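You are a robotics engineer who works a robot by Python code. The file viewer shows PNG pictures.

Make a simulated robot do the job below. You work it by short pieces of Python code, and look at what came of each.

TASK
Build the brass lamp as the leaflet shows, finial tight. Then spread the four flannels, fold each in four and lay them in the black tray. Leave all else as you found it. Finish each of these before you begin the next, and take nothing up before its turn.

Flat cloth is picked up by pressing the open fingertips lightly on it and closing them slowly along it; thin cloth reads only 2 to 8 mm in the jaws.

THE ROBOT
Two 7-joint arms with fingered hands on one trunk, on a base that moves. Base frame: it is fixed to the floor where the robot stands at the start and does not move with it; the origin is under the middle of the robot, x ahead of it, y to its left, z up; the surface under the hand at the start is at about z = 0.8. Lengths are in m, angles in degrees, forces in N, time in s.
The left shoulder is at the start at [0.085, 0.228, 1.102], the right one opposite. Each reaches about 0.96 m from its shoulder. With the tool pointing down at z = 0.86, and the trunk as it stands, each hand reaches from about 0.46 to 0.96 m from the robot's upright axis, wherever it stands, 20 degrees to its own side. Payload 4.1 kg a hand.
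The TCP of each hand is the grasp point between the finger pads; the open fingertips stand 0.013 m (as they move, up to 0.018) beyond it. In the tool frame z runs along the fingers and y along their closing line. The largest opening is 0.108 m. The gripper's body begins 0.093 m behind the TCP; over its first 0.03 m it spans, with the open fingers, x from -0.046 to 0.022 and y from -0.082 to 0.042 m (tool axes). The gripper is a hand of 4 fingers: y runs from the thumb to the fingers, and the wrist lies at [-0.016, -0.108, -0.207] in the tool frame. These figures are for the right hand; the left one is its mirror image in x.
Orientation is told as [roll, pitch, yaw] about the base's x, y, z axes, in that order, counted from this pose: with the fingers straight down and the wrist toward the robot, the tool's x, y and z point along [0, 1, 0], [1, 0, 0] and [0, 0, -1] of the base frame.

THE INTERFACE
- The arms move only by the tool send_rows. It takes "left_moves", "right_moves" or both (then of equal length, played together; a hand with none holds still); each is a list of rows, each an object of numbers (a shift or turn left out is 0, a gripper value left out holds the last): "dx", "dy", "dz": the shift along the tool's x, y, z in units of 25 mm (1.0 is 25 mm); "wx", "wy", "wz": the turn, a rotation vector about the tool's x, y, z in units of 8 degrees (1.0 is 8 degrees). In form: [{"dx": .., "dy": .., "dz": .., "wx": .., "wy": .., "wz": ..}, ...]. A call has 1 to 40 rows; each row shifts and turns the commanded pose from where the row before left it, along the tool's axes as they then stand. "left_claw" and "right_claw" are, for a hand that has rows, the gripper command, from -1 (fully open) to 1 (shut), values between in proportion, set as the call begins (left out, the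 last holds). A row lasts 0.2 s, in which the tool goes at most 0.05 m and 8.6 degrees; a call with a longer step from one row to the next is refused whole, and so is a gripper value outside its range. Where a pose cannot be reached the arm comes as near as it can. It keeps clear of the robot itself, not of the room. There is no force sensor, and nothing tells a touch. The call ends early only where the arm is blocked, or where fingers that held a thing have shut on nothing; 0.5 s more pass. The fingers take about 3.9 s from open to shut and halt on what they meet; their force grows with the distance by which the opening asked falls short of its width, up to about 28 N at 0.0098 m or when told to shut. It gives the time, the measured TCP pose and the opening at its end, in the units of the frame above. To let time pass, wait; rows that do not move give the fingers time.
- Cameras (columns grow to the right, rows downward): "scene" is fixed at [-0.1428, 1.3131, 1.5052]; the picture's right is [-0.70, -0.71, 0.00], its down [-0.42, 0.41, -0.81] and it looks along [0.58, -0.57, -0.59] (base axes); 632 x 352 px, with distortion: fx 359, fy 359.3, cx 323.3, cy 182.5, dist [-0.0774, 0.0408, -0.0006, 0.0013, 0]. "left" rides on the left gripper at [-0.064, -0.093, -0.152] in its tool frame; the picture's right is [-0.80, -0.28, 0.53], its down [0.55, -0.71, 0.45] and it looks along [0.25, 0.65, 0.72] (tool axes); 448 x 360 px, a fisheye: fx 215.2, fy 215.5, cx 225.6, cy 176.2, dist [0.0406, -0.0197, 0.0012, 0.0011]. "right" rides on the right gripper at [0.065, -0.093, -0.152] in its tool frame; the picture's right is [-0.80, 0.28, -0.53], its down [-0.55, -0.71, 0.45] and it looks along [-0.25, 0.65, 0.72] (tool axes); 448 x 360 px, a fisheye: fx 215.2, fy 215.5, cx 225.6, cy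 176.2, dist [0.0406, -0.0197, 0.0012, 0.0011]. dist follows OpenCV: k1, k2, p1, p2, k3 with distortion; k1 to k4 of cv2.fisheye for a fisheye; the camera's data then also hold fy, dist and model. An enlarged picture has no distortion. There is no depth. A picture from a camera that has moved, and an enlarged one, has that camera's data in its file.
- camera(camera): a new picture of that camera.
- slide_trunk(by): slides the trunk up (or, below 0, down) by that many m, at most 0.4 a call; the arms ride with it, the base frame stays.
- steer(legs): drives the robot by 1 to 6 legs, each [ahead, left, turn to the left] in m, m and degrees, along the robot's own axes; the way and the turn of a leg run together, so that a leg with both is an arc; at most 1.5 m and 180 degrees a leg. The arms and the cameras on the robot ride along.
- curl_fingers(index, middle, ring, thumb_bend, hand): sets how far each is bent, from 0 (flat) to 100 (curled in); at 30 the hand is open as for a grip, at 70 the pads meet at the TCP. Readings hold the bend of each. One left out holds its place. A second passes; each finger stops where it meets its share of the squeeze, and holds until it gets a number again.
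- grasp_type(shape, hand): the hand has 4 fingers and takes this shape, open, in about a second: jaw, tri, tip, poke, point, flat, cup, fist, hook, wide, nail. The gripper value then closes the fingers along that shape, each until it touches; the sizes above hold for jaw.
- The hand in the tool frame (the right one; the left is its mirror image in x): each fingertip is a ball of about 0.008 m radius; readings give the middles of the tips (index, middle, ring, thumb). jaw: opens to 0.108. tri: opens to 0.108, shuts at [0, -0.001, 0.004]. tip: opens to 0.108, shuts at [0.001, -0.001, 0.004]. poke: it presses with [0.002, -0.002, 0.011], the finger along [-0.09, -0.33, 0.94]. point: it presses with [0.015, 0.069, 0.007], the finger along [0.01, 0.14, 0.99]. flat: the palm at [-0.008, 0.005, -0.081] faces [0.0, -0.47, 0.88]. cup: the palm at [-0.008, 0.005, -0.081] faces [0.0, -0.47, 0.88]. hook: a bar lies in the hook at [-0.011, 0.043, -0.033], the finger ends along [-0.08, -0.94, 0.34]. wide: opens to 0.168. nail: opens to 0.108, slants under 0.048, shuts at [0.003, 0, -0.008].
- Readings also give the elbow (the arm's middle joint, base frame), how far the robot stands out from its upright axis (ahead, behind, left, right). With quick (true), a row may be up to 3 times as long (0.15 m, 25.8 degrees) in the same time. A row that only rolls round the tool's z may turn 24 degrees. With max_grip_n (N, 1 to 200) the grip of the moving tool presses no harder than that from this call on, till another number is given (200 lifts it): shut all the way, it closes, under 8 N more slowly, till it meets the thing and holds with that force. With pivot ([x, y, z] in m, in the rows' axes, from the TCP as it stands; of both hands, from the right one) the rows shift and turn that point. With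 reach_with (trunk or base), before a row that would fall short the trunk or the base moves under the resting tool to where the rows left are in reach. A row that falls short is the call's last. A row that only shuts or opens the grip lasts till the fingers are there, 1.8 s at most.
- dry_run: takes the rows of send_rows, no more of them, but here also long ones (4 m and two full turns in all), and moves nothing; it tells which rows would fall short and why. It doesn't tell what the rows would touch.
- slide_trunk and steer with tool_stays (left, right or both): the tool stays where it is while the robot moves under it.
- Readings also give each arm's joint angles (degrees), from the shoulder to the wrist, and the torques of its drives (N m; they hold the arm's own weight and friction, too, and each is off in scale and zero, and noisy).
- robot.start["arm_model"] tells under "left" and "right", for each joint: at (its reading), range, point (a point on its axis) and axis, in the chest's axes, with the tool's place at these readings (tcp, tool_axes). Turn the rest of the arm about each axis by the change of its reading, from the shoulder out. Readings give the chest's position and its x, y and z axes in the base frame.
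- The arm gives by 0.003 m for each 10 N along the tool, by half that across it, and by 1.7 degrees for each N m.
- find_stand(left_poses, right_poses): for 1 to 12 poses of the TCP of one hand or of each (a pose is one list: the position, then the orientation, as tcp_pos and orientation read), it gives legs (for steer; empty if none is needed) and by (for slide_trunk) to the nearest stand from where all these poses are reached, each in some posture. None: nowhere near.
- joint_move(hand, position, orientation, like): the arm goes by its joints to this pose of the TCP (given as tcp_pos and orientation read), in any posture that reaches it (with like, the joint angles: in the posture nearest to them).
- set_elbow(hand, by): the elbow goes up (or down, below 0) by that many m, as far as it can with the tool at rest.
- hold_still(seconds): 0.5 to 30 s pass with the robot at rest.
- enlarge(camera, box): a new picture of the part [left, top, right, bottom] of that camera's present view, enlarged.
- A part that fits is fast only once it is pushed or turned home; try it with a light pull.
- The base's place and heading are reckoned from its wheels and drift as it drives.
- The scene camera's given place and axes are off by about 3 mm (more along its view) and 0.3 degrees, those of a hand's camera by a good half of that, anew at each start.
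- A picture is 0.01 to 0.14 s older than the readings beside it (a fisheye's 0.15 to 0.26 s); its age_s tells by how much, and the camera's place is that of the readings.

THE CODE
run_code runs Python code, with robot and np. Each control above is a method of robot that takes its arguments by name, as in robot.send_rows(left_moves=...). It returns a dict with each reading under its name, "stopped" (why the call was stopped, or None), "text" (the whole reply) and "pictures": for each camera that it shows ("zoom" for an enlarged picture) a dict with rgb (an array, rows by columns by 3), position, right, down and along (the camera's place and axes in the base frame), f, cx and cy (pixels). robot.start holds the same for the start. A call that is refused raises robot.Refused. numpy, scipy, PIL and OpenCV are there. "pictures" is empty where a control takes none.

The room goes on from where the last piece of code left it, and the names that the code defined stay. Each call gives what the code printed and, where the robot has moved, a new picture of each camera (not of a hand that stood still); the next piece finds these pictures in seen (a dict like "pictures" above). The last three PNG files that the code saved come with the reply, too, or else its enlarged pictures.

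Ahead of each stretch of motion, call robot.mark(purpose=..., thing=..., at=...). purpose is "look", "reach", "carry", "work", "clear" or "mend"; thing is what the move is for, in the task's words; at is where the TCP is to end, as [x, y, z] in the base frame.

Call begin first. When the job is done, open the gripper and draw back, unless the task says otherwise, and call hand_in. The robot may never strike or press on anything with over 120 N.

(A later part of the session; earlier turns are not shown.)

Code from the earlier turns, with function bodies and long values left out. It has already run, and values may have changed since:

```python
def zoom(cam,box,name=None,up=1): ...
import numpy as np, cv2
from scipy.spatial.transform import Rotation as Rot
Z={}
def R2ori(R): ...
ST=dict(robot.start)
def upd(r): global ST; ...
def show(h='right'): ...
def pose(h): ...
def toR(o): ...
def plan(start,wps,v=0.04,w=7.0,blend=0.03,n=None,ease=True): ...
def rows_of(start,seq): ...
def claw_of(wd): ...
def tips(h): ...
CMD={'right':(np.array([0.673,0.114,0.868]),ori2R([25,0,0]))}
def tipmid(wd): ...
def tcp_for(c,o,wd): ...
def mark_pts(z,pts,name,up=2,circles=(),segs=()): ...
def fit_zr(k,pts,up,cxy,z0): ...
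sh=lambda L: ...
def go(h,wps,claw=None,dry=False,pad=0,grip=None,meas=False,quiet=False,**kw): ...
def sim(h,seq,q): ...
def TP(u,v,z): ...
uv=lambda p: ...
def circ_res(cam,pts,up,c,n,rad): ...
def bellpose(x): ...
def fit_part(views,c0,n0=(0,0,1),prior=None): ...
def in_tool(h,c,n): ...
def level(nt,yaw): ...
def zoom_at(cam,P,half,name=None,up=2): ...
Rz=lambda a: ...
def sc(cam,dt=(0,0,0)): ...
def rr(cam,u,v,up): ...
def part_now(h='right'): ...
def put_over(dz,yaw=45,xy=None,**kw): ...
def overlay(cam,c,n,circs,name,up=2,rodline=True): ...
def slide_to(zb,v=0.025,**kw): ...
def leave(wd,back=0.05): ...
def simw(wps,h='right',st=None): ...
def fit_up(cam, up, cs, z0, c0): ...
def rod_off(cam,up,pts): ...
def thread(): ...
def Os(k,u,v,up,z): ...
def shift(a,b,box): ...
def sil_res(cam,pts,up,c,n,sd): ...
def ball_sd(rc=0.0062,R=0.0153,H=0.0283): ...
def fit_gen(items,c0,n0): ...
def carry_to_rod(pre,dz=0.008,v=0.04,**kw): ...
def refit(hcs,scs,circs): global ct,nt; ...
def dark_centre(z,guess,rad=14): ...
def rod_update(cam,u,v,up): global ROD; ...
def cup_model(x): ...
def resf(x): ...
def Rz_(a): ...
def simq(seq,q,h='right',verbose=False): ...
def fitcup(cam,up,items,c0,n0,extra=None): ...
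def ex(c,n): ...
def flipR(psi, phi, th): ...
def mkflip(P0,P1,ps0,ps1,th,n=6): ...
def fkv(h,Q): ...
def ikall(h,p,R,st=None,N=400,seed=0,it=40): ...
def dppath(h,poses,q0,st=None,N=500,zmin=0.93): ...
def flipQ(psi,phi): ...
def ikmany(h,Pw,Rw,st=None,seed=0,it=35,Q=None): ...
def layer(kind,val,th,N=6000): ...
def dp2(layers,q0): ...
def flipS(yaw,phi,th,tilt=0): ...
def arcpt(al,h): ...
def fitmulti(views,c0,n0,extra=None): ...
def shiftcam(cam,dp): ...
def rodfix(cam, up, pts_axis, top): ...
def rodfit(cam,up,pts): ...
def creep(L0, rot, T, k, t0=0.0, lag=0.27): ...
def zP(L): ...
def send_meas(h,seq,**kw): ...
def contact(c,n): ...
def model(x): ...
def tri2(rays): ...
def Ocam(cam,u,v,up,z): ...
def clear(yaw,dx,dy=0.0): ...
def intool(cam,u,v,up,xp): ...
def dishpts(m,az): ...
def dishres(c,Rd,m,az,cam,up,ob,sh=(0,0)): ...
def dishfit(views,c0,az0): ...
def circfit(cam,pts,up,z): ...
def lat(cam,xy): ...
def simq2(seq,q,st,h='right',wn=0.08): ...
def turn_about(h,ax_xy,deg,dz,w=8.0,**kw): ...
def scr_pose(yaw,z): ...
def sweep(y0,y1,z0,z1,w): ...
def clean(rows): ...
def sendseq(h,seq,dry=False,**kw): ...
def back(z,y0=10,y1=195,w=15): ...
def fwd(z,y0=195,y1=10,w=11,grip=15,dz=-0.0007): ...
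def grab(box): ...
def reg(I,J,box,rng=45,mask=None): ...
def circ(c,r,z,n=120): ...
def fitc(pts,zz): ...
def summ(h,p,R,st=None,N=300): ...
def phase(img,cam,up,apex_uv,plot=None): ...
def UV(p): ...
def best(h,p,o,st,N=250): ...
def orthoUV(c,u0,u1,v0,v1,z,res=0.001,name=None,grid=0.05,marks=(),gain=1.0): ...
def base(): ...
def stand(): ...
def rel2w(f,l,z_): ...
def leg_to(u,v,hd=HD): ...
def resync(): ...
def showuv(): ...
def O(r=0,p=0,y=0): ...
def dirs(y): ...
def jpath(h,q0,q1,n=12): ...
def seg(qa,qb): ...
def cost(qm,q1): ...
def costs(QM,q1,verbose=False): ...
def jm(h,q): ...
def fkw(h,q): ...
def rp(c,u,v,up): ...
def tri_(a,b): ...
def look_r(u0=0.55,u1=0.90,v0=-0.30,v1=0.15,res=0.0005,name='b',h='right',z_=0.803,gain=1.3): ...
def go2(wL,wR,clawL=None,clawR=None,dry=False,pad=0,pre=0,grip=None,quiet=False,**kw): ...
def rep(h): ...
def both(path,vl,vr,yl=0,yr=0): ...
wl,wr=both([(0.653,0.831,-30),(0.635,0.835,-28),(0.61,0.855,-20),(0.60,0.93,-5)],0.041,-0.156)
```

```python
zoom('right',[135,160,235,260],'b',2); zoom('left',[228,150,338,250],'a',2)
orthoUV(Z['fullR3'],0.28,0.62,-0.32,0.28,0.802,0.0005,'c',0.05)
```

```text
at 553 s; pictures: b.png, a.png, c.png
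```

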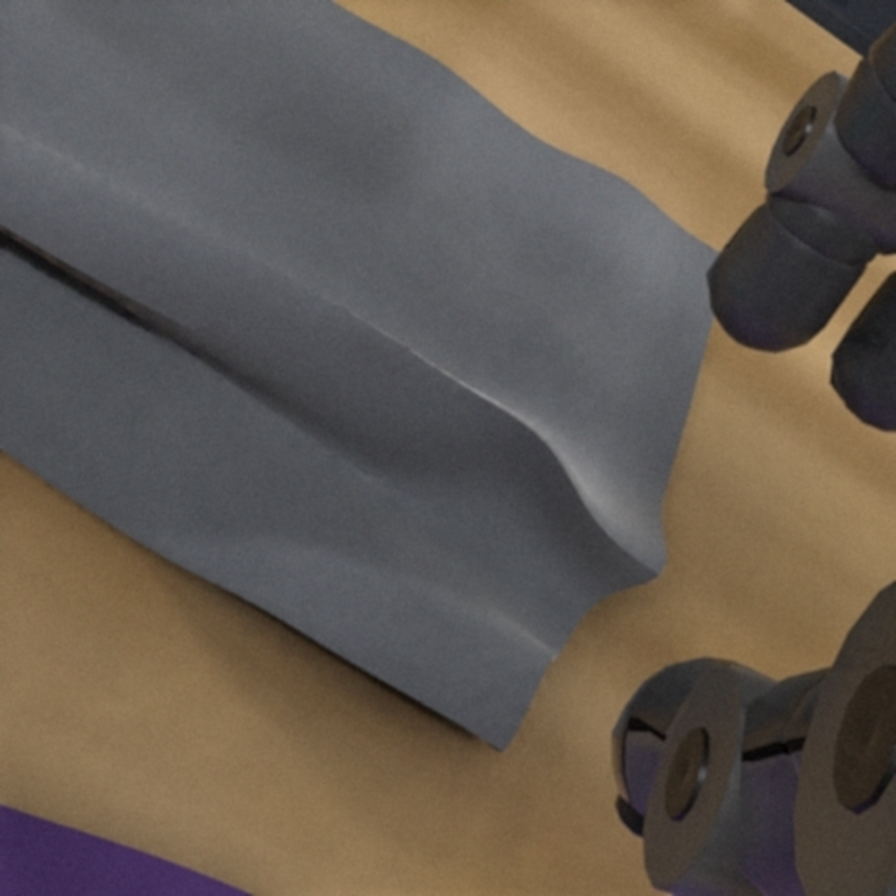

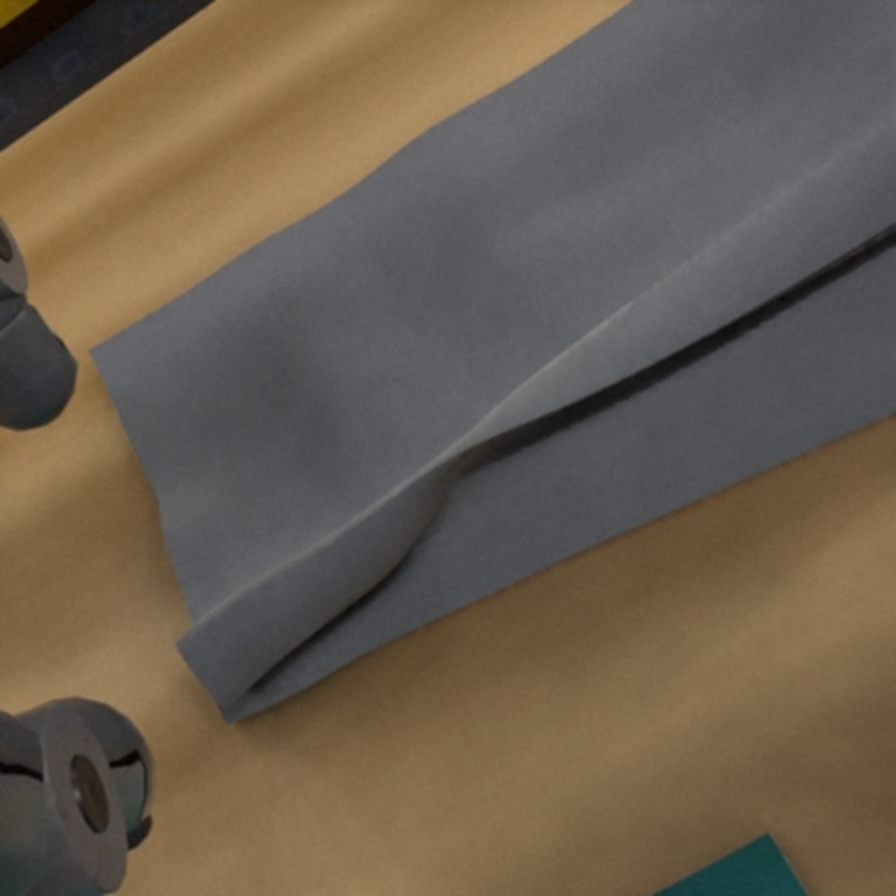

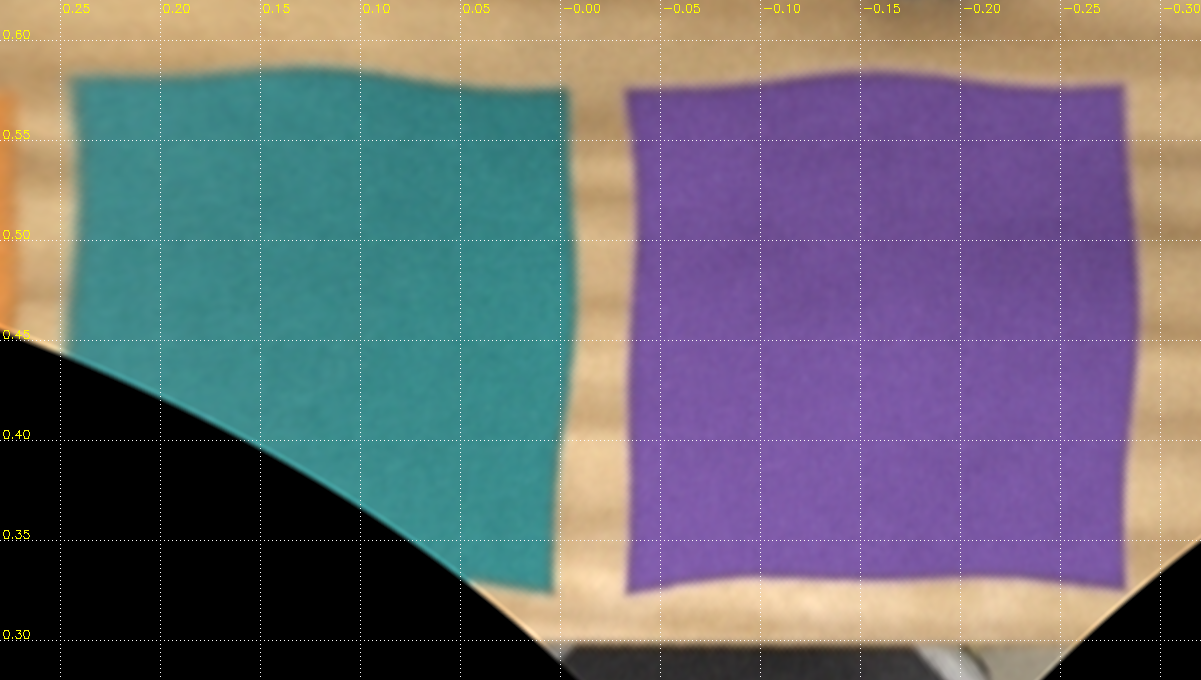

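```python
robot.mark(purpose="reach",thing="purple flannel",at=[float(x) for x in TP(0.45,-0.06,0.85)])
upd(robot.grasp_type(shape='tip',hand='left')); upd(robot.grasp_type(shape='tip',hand='right'))
upd(robot.steer(legs=[leg_to(-0.08,-0.03)])); resync(); showuv()
wl=[(TP(0.45,-0.060,0.85),O(0,-0.5,0))]; wr=[(TP(0.45,-0.266,0.85),O(0,-0.5,0))]
if go2(wl,wr,dry=True,v=0.018): go2(wl,wr,clawL=claw_of(0.05),clawR=claw_of(0.05),v=0.018)
showuv(); print(ST['left_fingertips'],ST['right_fingertips'])
look_r(0.28,0.62,-0.32,0.0,name='a',h='left',z_=0.802); look_r(0.28,0.62,-0.32,0.0,name='b',h='right',z_=0.802)
```

```text
t 556.1 base [-0.078  -0.0279] 10.8 chest z 1.2165
  left [0.5379 0.03   0.9298] [ 0.1 -5.2  0. ] w 0.1047 q [ 56  38 -68 120  24 -92  86] el [0.32 0.37 1.07]
  right [ 0.5395 -0.1652  0.9294] [ 0.  -4.9  0.2] w 0.1052 q [  86   56 -109  125   28  -65  112] el [ 0.33 -0.48  1.27]
10 rows: every row is in reach
t 558.9 left [ 0.4498 -0.0605  0.8499] [-0.2 -0.6  0.1] err [-0.2 -0.5 -0.1] w 0.0506 tq [18.28, 3.21, 8.38, 5.59] el [0.31 0.29 1.01]
     tip y [0.0326, -0.0042, -0.008, -0.0333] z [0.8467 0.9011 0.9089 0.8465]
t 558.9 right [ 0.4499 -0.2669  0.8503] [-0.1 -0.6  0.2] err [-0.1 -0.9  0.3] w 0.0481 tq [16.06, 6.39, 7.64, 1.11] el [ 0.25 -0.56  1.23]
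     tip y [0.033, -0.004, -0.0078, -0.0333] z [0.847  0.9013 0.9097 0.8472]
t 558.9 base [-0.0779 -0.0278] 10.8 chest z 1.2161
  left [ 0.4498 -0.0605  0.8499] [-0.2 -0.6  0.1] w 0.0506 q [ 52  24 -78 118  17 -99  95] el [0.31 0.29 1.01]
  right [ 0.4499 -0.2669  0.8503] [-0.1 -0.6  0.2] w 0.0481 q [  73   69 -115  132   11  -61  113] el [ 0.25 -0.56  1.23]
[[-0.0002, 0.0326, 0.0035], [0.009, -0.0042, -0.0513], [0.0269, -0.008, -0.0592], [0.0023, -0.0333, 0.003]] [[-0.0005, 0.033, 0.0036], [-0.0103, -0.004, -0.051], [-0.027, -0.0078, -0.0594], [-0.0028, -0.0333, 0.0028]]
at 559 s; pictures: scene, right, left, a.png, b.png
```

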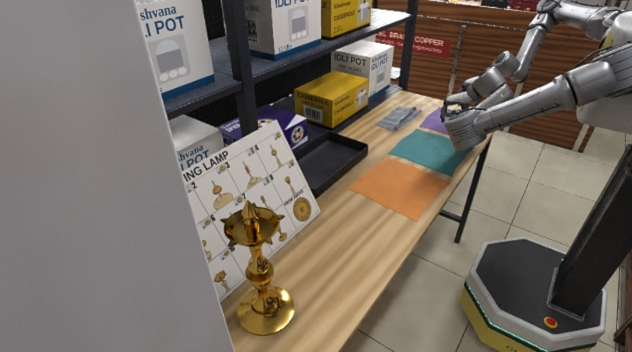

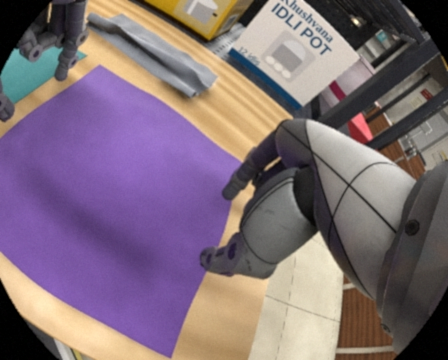

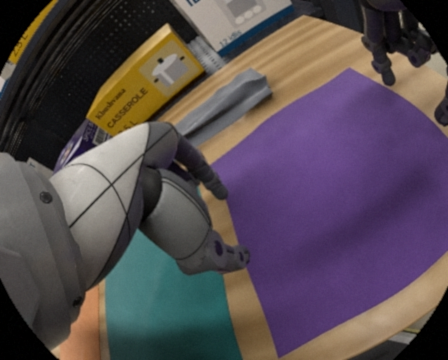

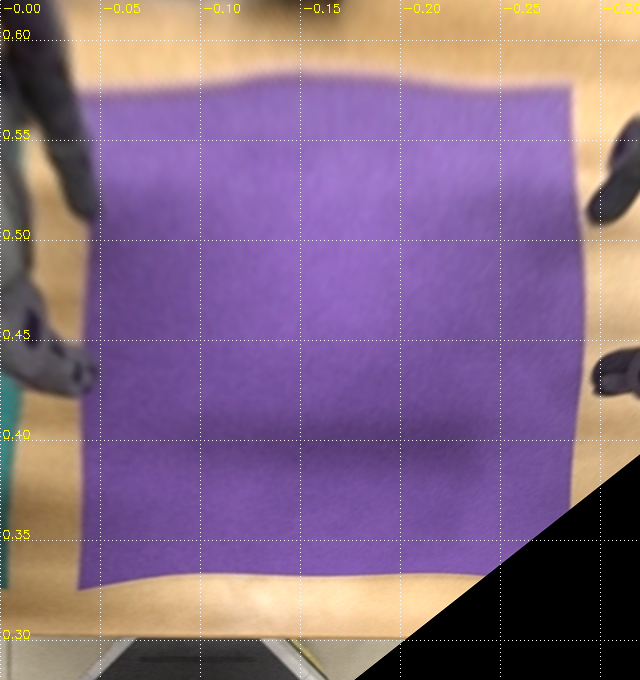

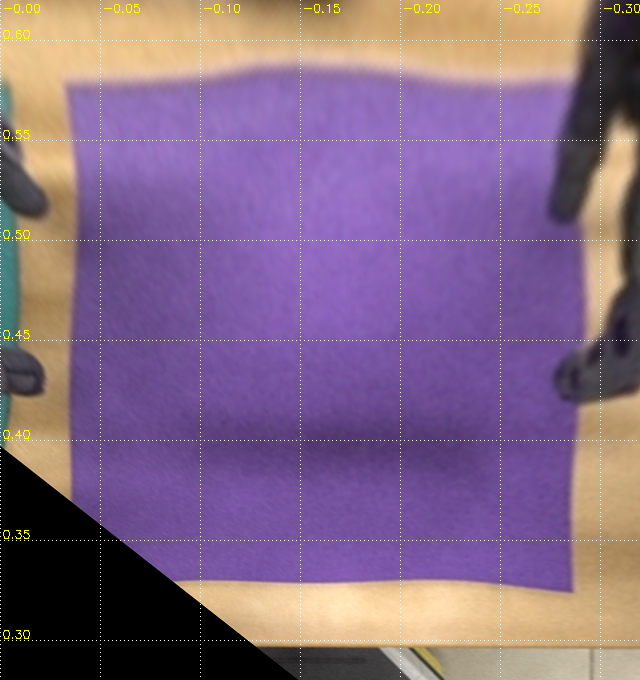

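```python
robot.mark(purpose="reach",thing="purple flannel",at=[float(x) for x in TP(0.452,-0.062,0.8105)])
upd(robot.set_elbow(hand='left',by=0.11))
go2([(TP(0.452,-0.062,0.822),O(0,-0.2,0)),(TP(0.452,-0.062,0.8108),None)],[(TP(0.452,-0.267,0.822),O(0,-0.2,0)),(TP(0.452,-0.267,0.8108),None)],v=0.012,blend=0.004)
print(ST['left_fingertips'],ST['right_fingertips'])
```

```text
t 561.5 left [ 0.4516 -0.0622  0.813 ] [ 0.  -0.5  0.1] err [-0.4 -0.2  2.2] w 0.0511 tq [17.33, 4.66, 7.52, 2.94] el [0.36 0.29 1.1 ]
     tip y [0.0326, -0.0042, -0.008, -0.0333] z [0.8098 0.8643 0.8721 0.8097]
t 561.5 right [ 0.452  -0.2673  0.8138] [ 0.3 -0.2  0.2] err [ 0.  -0.3  3. ] w 0.0485 tq [14.23, 5.76, 5.59, 1.09] el [ 0.26 -0.55  1.21]
     tip y [0.033, -0.004, -0.0078, -0.0333] z [0.8103 0.8647 0.873  0.8109]
[[-0.0002, 0.0326, 0.0035], [0.009, -0.0042, -0.0513], [0.0269, -0.008, -0.0592], [0.0023, -0.0333, 0.003]] [[-0.0005, 0.033, 0.0036], [-0.0103, -0.004, -0.051], [-0.027, -0.0078, -0.0594], [-0.0028, -0.0333, 0.0028]]
at 562 s; pictures: scene, right, left
```

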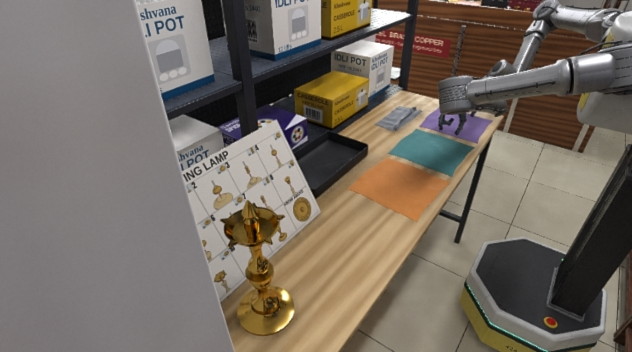

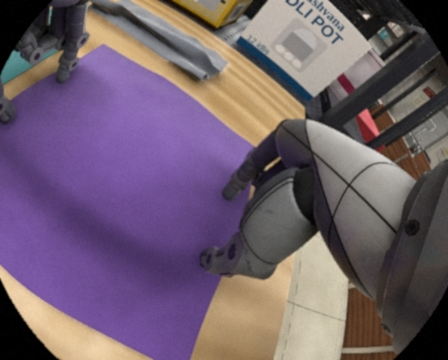

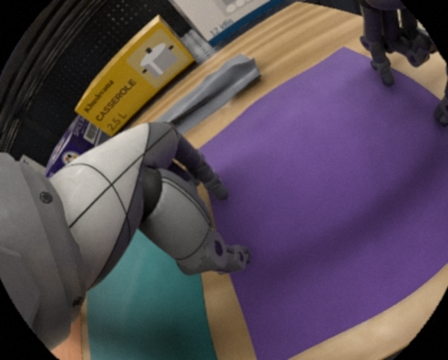

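```python
def gather(hs,travel,first=0.005,step=0.003,grip=10,dpitch={},dz={}):
    rows={}; n=int(np.ceil((travel-first)/step))+1
    for h in hs:
        p,R=CMD[h]; d=-R[:,1].copy(); d[2]=0; d/=np.linalg.norm(d)
        R2=R@Rot.from_rotvec([np.radians(dpitch.get(h,0)),0,0]).as_matrix()
        seq=[(p+d*min(travel,first+step*i)+[0,0,dz.get(h,0)],R2) for i in range(n)]
        rows[h]=rows_of(CMD[h],seq); CMD[h]=seq[-1]
    a={h+'_moves':rows[h] for h in hs}; a.update({h+'_claw':1 for h in hs})
    r=upd(robot.send_rows(max_grip_n=grip,**a))
    for h in hs:
        if r['stopped']: CMD[h]=pose(h)
        rep(h)
print(R2ori(O(0,0,0)@Rot.from_rotvec([np.radians(1),0,0]).as_matrix()))
robot.mark(purpose="work",thing="purple flannel",at=[float(x) for x in TP(0.425,-0.062,0.8105)])
gather(['left','right'],0.027,dpitch={'left':0.6},dz={'left':-0.0005})
zoom('scene',[410,95,500,145],'c',2); zoom('left',[170,130,330,290],'a',2); zoom('right',[118,130,278,290],'b',2)
```

```text
[ 0.   1.  10.9]
t 563.8 left [ 0.426  -0.0623  0.8141] [ 0.1 -0.2  0.1] err [ 1.  -0.3  3.8] w 0.0042 tq [14.86, 3.53, 5.99, 3.54] el [0.36 0.28 1.09]
     tip y [0.0114, -0.0042, -0.008, -0.0118] z [0.8088 0.8654 0.8733 0.8098]
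t 563.8 right [ 0.4252 -0.2665  0.8143] [ 0.4 -0.5  0.2] err [0.2 0.5 3.5] w 0.0057 tq [12.46, 6.93, 4.4, 0.72] el [ 0.25 -0.56  1.2 ]
     tip y [0.0131, -0.0045, -0.0078, -0.0116] z [0.8095 0.8652 0.8734 0.8115]
at 565 s; pictures: scene, right, left, c.png, a.png, b.png
```

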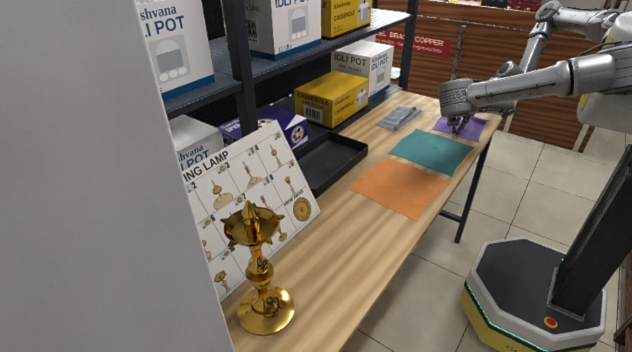

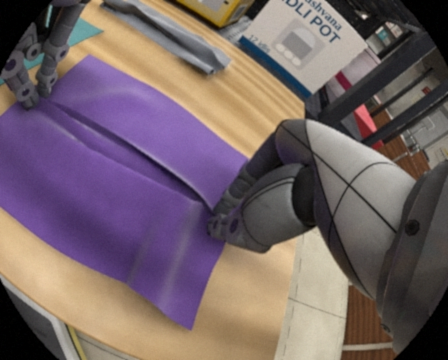

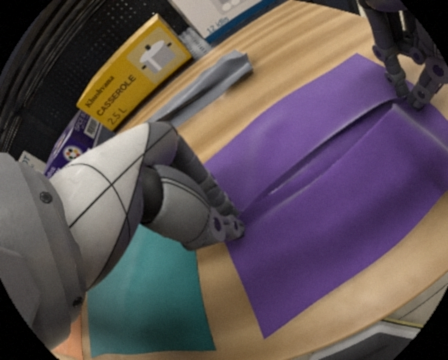

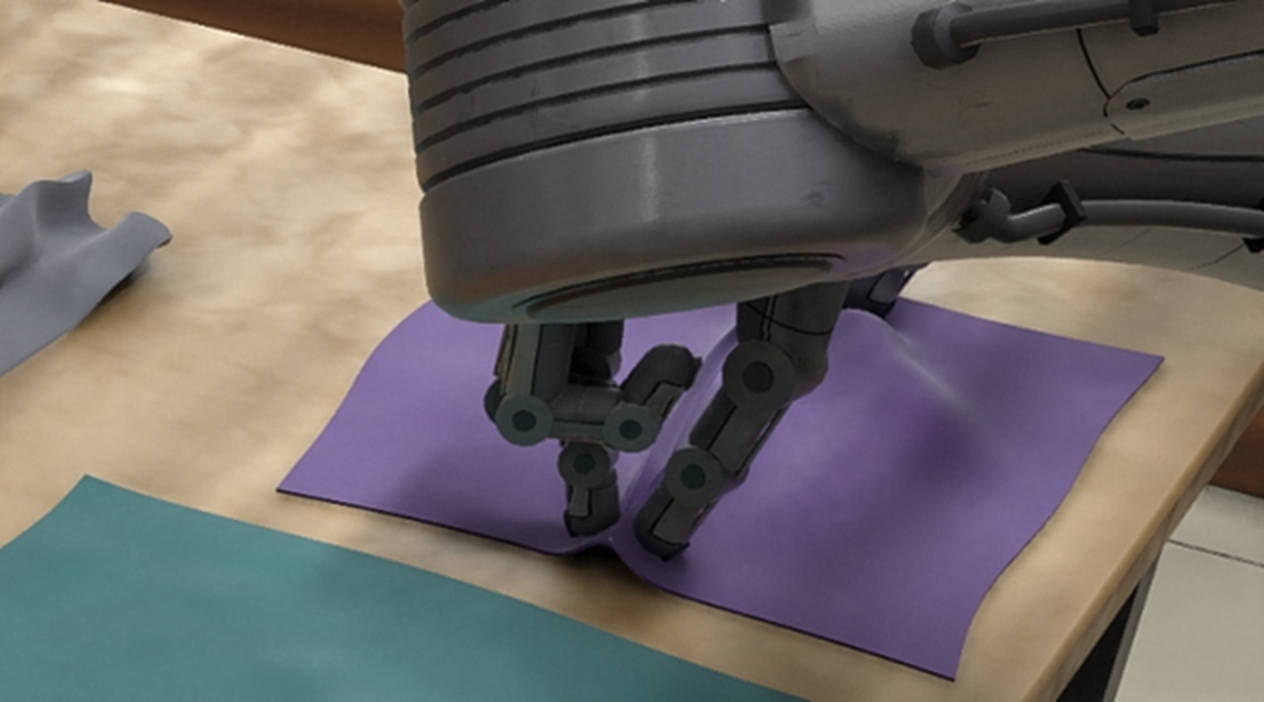

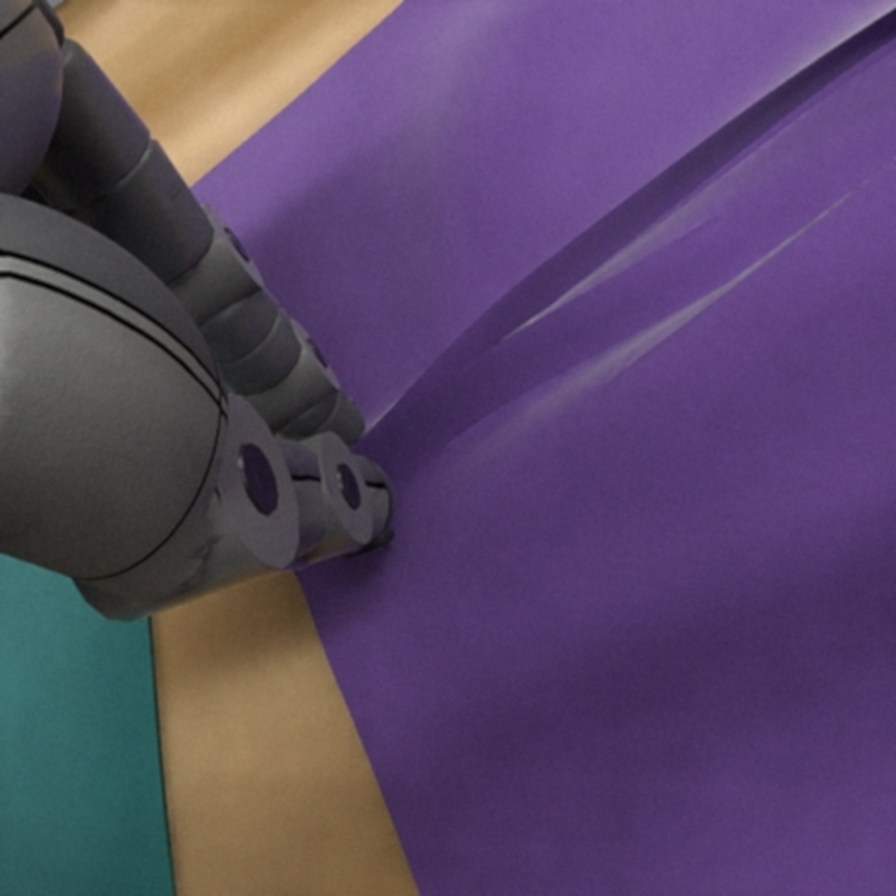

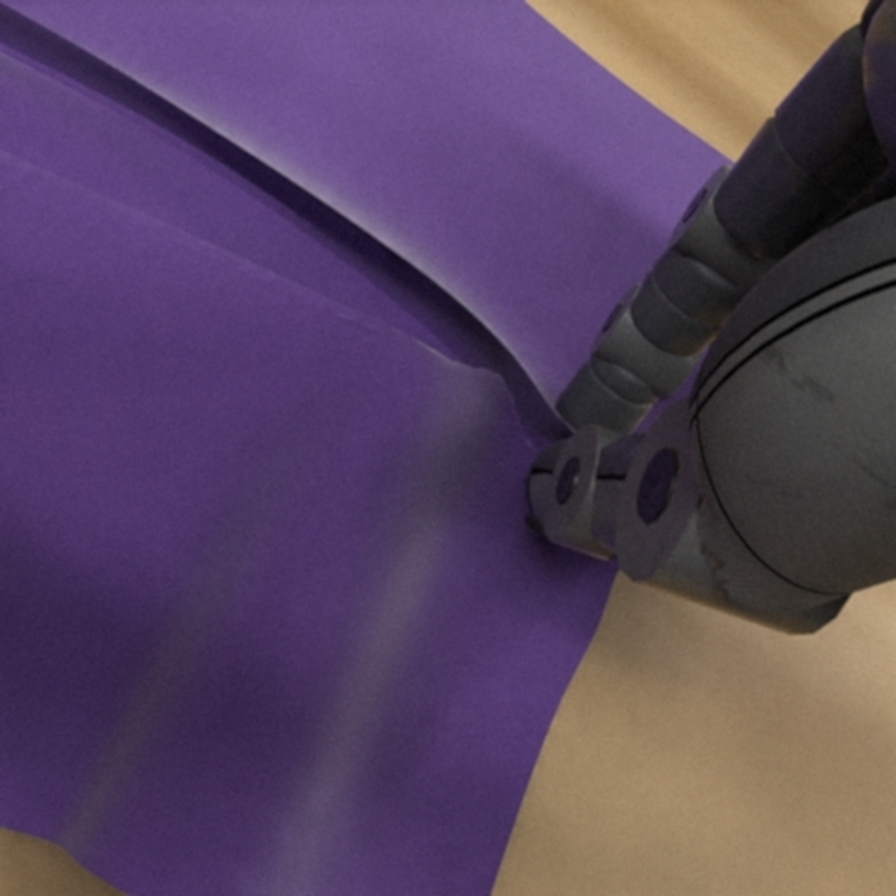

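```python
wl,wr=both([(0.432,0.86,0),(0.47,0.915,0),(0.55,0.94,0)],-0.059,-0.270)
robot.mark(purpose="work",thing="purple flannel",at=[float(x) for x in wl[-1][0]])
go2(wl[:1],wr[:1],v=0.01)
if min(ST['left_width'],ST['right_width'])>0.002: go2(wl[1:],wr[1:],v=0.016,blend=0.02)
zoom('scene',[385,70,485,145],'c',2); zoom('left',[200,60,448,300],'a',2)
```

```text
t 567.1 left [ 0.4315 -0.0605  0.8601] [0.1 0.3 0.1] err [-0.5 -1.5  0.1] w 0.0 tq [18.85, 7.19, 7.94, 3.28] el [0.37 0.29 1.12]
     tip y [0.0059, -0.0021, -0.0043, -0.0088] z [0.8554 0.9231 0.9313 0.8561]
t 567.1 right [ 0.4324 -0.269   0.8603] [ 0.4 -0.3  0.2] err [0.4 1.  0.3] w 0.0023 tq [14.71, 7.93, 6.57, 0.44] el [ 0.24 -0.57  1.24]
     tip y [0.0091, -0.0036, -0.0042, -0.0061] z [0.8567 0.9235 0.9311 0.8573]
at 567 s; pictures: scene, right, left, c.png, a.png
```

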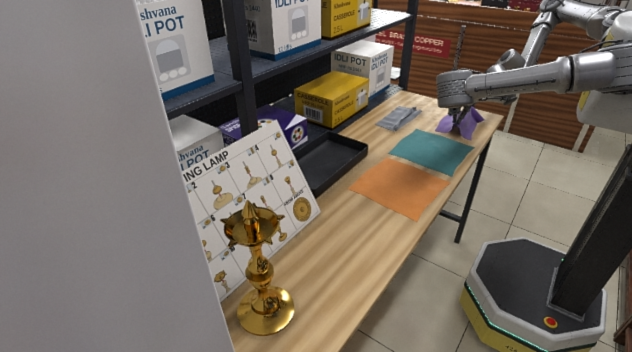

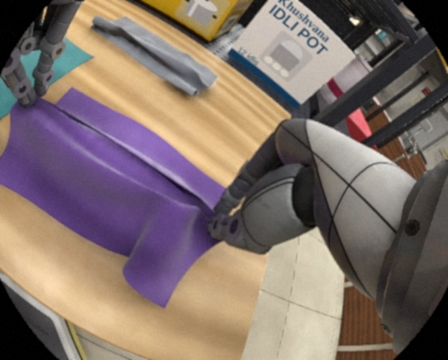

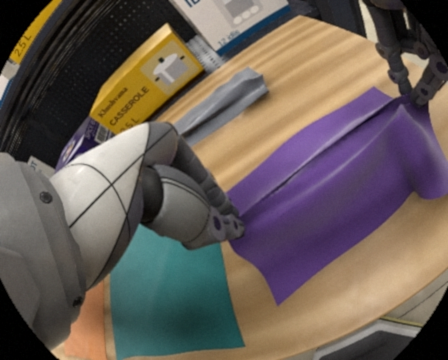

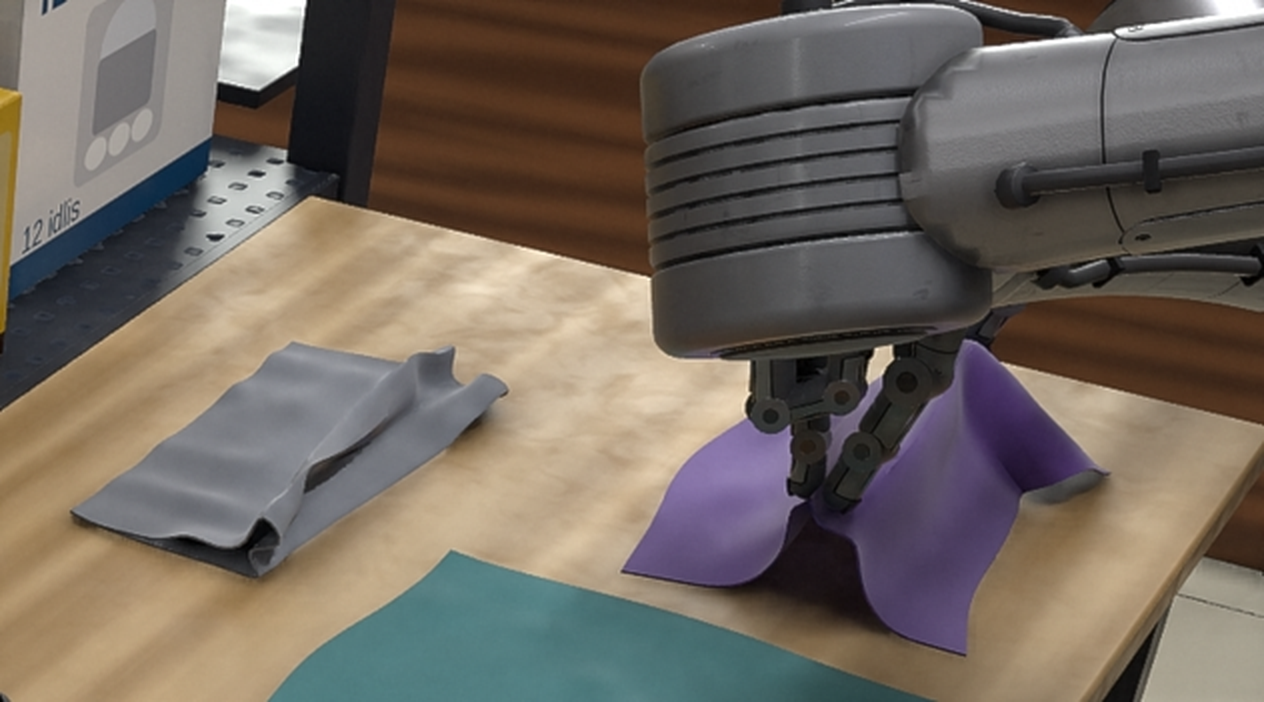

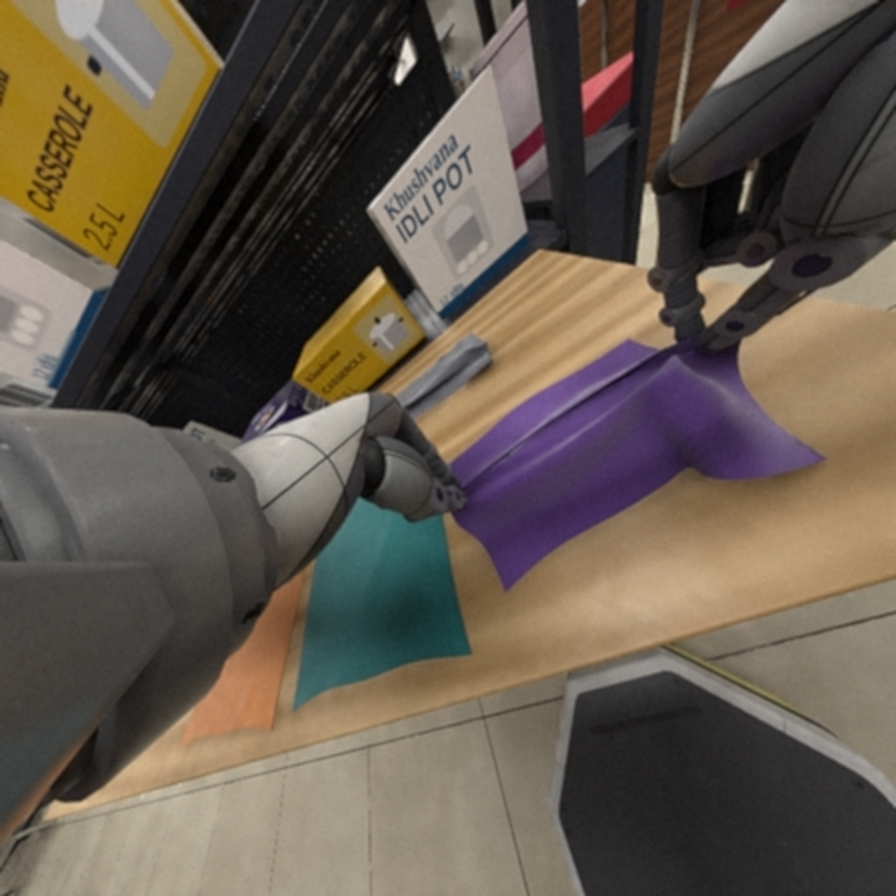

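```python
wl,wr=both([(0.45,0.915,0),(0.53,0.945,0)],-0.057,-0.272)
robot.mark(purpose="work",thing="purple flannel",at=[float(x) for x in wl[-1][0]])
go2(wl,wr,v=0.016,blend=0.02)
zoom('scene',[385,70,485,145],'c',2); zoom('left',[205,70,435,290],'a',2); zoom('right',[15,70,245,290],'b',2)
```

```text
t 569.6 left [ 0.5297 -0.0585  0.9461] [-0.1  0.1  0. ] err [-0.3 -1.5  1.1] w 0.0 tq [20.86, 8.2, 8.85, 0.39] el [0.38 0.3  1.19]
     tip y [0.0059, -0.0021, -0.0043, -0.0095] z [0.9414 1.0091 1.0172 0.9423]
t 569.6 right [ 0.5294 -0.2708  0.9463] [ 0.4 -0.2  0.2] err [-0.6  1.2  1.3] w 0.0017 tq [16.57, 5.82, 7.87, -3.01] el [ 0.26 -0.55  1.31]
     tip y [0.0091, -0.0036, -0.0042, -0.0045] z [0.9426 1.0095 1.0171 0.943 ]
at 571 s; pictures: scene, right, left, c.png, a.png, b.png
```

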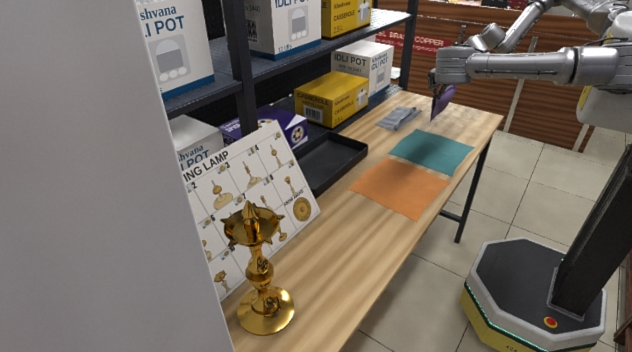

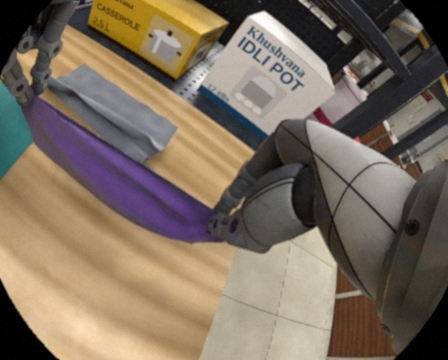

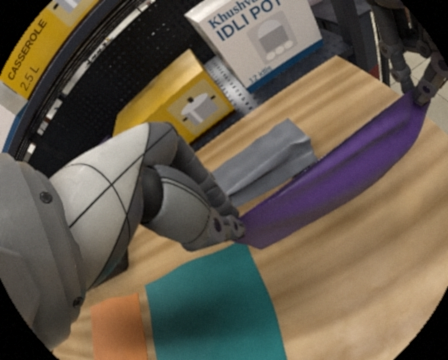

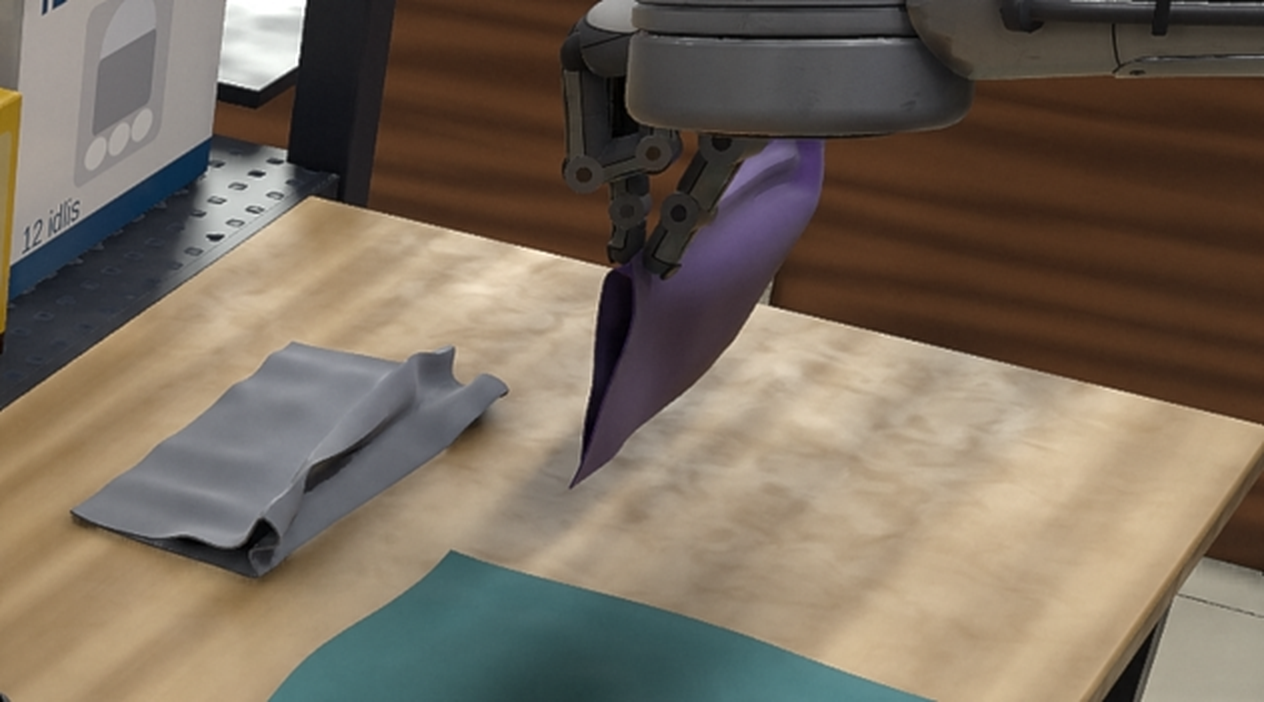

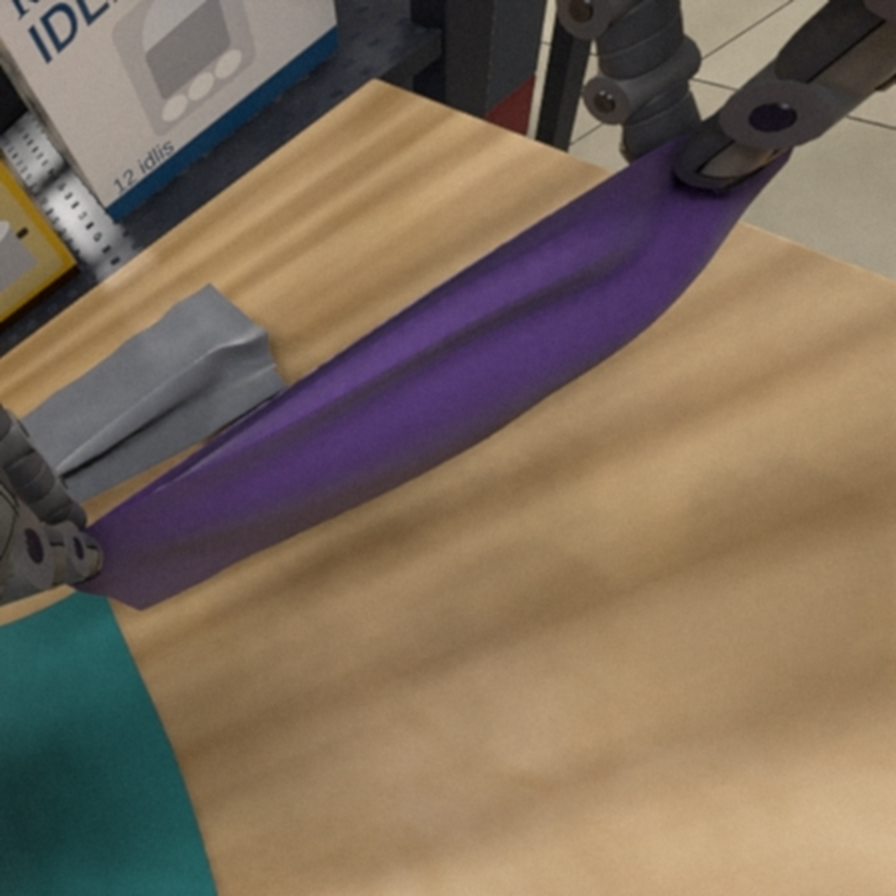

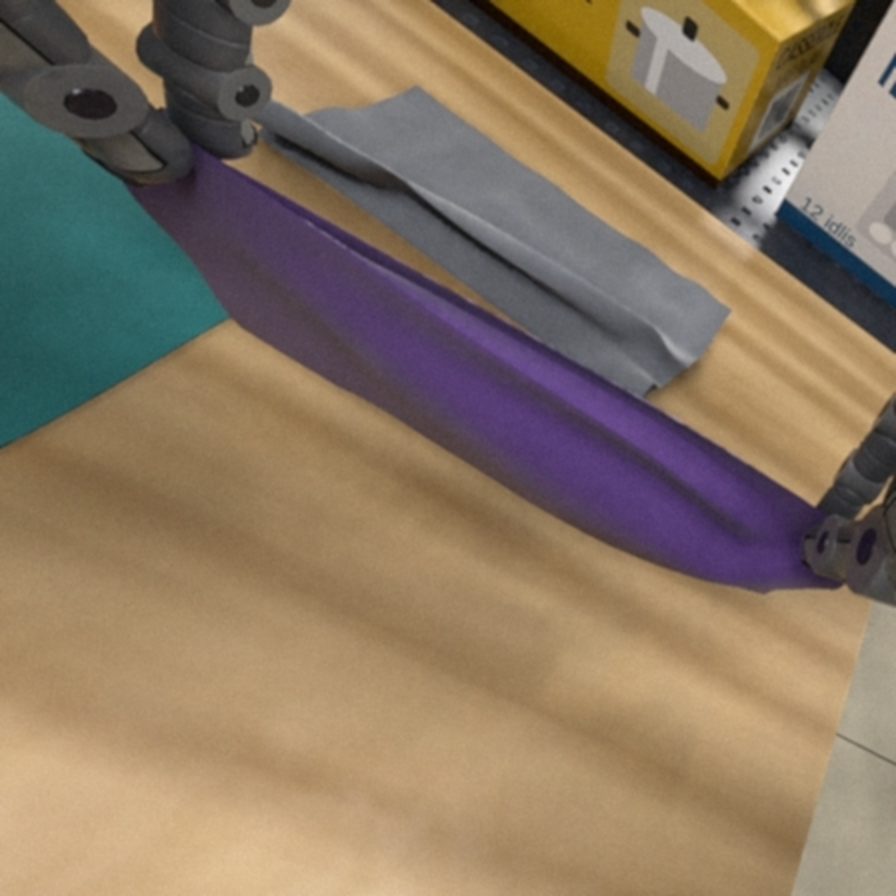

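```python
wl,wr=both([(0.565,0.935,-2),(0.555,0.905,-7),(0.475,0.832,-24),(0.452,0.825,-28)],-0.058,-0.271)
robot.mark(purpose="work",thing="purple flannel",at=[float(x) for x in wl[-1][0]])
if go2(wl,wr,dry=True,v=0.015,blend=0.012):
    go2(wl,wr,v=0.015,blend=0.012)
    zoom('scene',[400,95,500,150],'b',2)
    wl,wr=both([(0.450,0.828,-28),(0.432,0.833,-26),(0.415,0.86,-15),(0.43,0.93,-3)],-0.058,-0.271)
    robot.mark(purpose="clear",thing="purple flannel",at=[float(x) for x in wl[-1][0]])
    go2(wl[:1],wr[:1],clawL=claw_of(0.034),clawR=claw_of(0.034),v=0.002,pad=2,quiet=True)
    go2(wl[1:],wr[1:],v=0.018,blend=0.012)
    zoom('scene',[400,95,500,150],'c',2); look_r(0.35,0.62,-0.32,0.0,name='a',h='left',z_=0.804)
```

```text
15 rows: every row is in reach
t 574.3 left [ 0.4517 -0.0592  0.8249] [ -0.2 -28.2   0. ] err [-0.3 -1.2 -0.1] w 0.0 tq [16.82, 6.26, 7.08, 4.27] el [0.35 0.27 1.06]
     tip y [0.0046, -0.0021, -0.0043, -0.0095] z [0.8221 0.8794 0.8854 0.8171]
t 574.3 right [ 0.4526 -0.2708  0.8255] [  0.2 -28.    0. ] err [0.6 0.2 0.5] w 0.0018 tq [13.8, 10.29, 5.85, 2.16] el [ 0.22 -0.57  1.14]
     tip y [0.0091, -0.0036, -0.0042, -0.0045] z [0.8265 0.8797 0.8861 0.8205]
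t 578.6 left [ 0.4295 -0.0591  0.9306] [ 0.  -3.  -0.2] err [-0.5 -1.1  0.6] w 0.0339 tq [18.98, 4.75, 8.82, 3.72] el [0.37 0.29 1.12]
     tip y [0.0249, -0.0042, -0.0065, -0.0244] z [0.9282 0.9815 0.9897 0.9265]
t 578.6 right [ 0.4299 -0.2711  0.9309] [ 0. -3.  0.] err [-0.1 -0.1  0.9] w 0.0354 tq [13.32, 4.83, 7.44, 0.98] el [ 0.22 -0.58  1.27]
     tip y [0.0248, -0.0039, -0.0084, -0.0259] z [0.9283 0.9814 0.9896 0.9264]
at 579 s; pictures: scene, right, left, b.png, c.png, a.png
```

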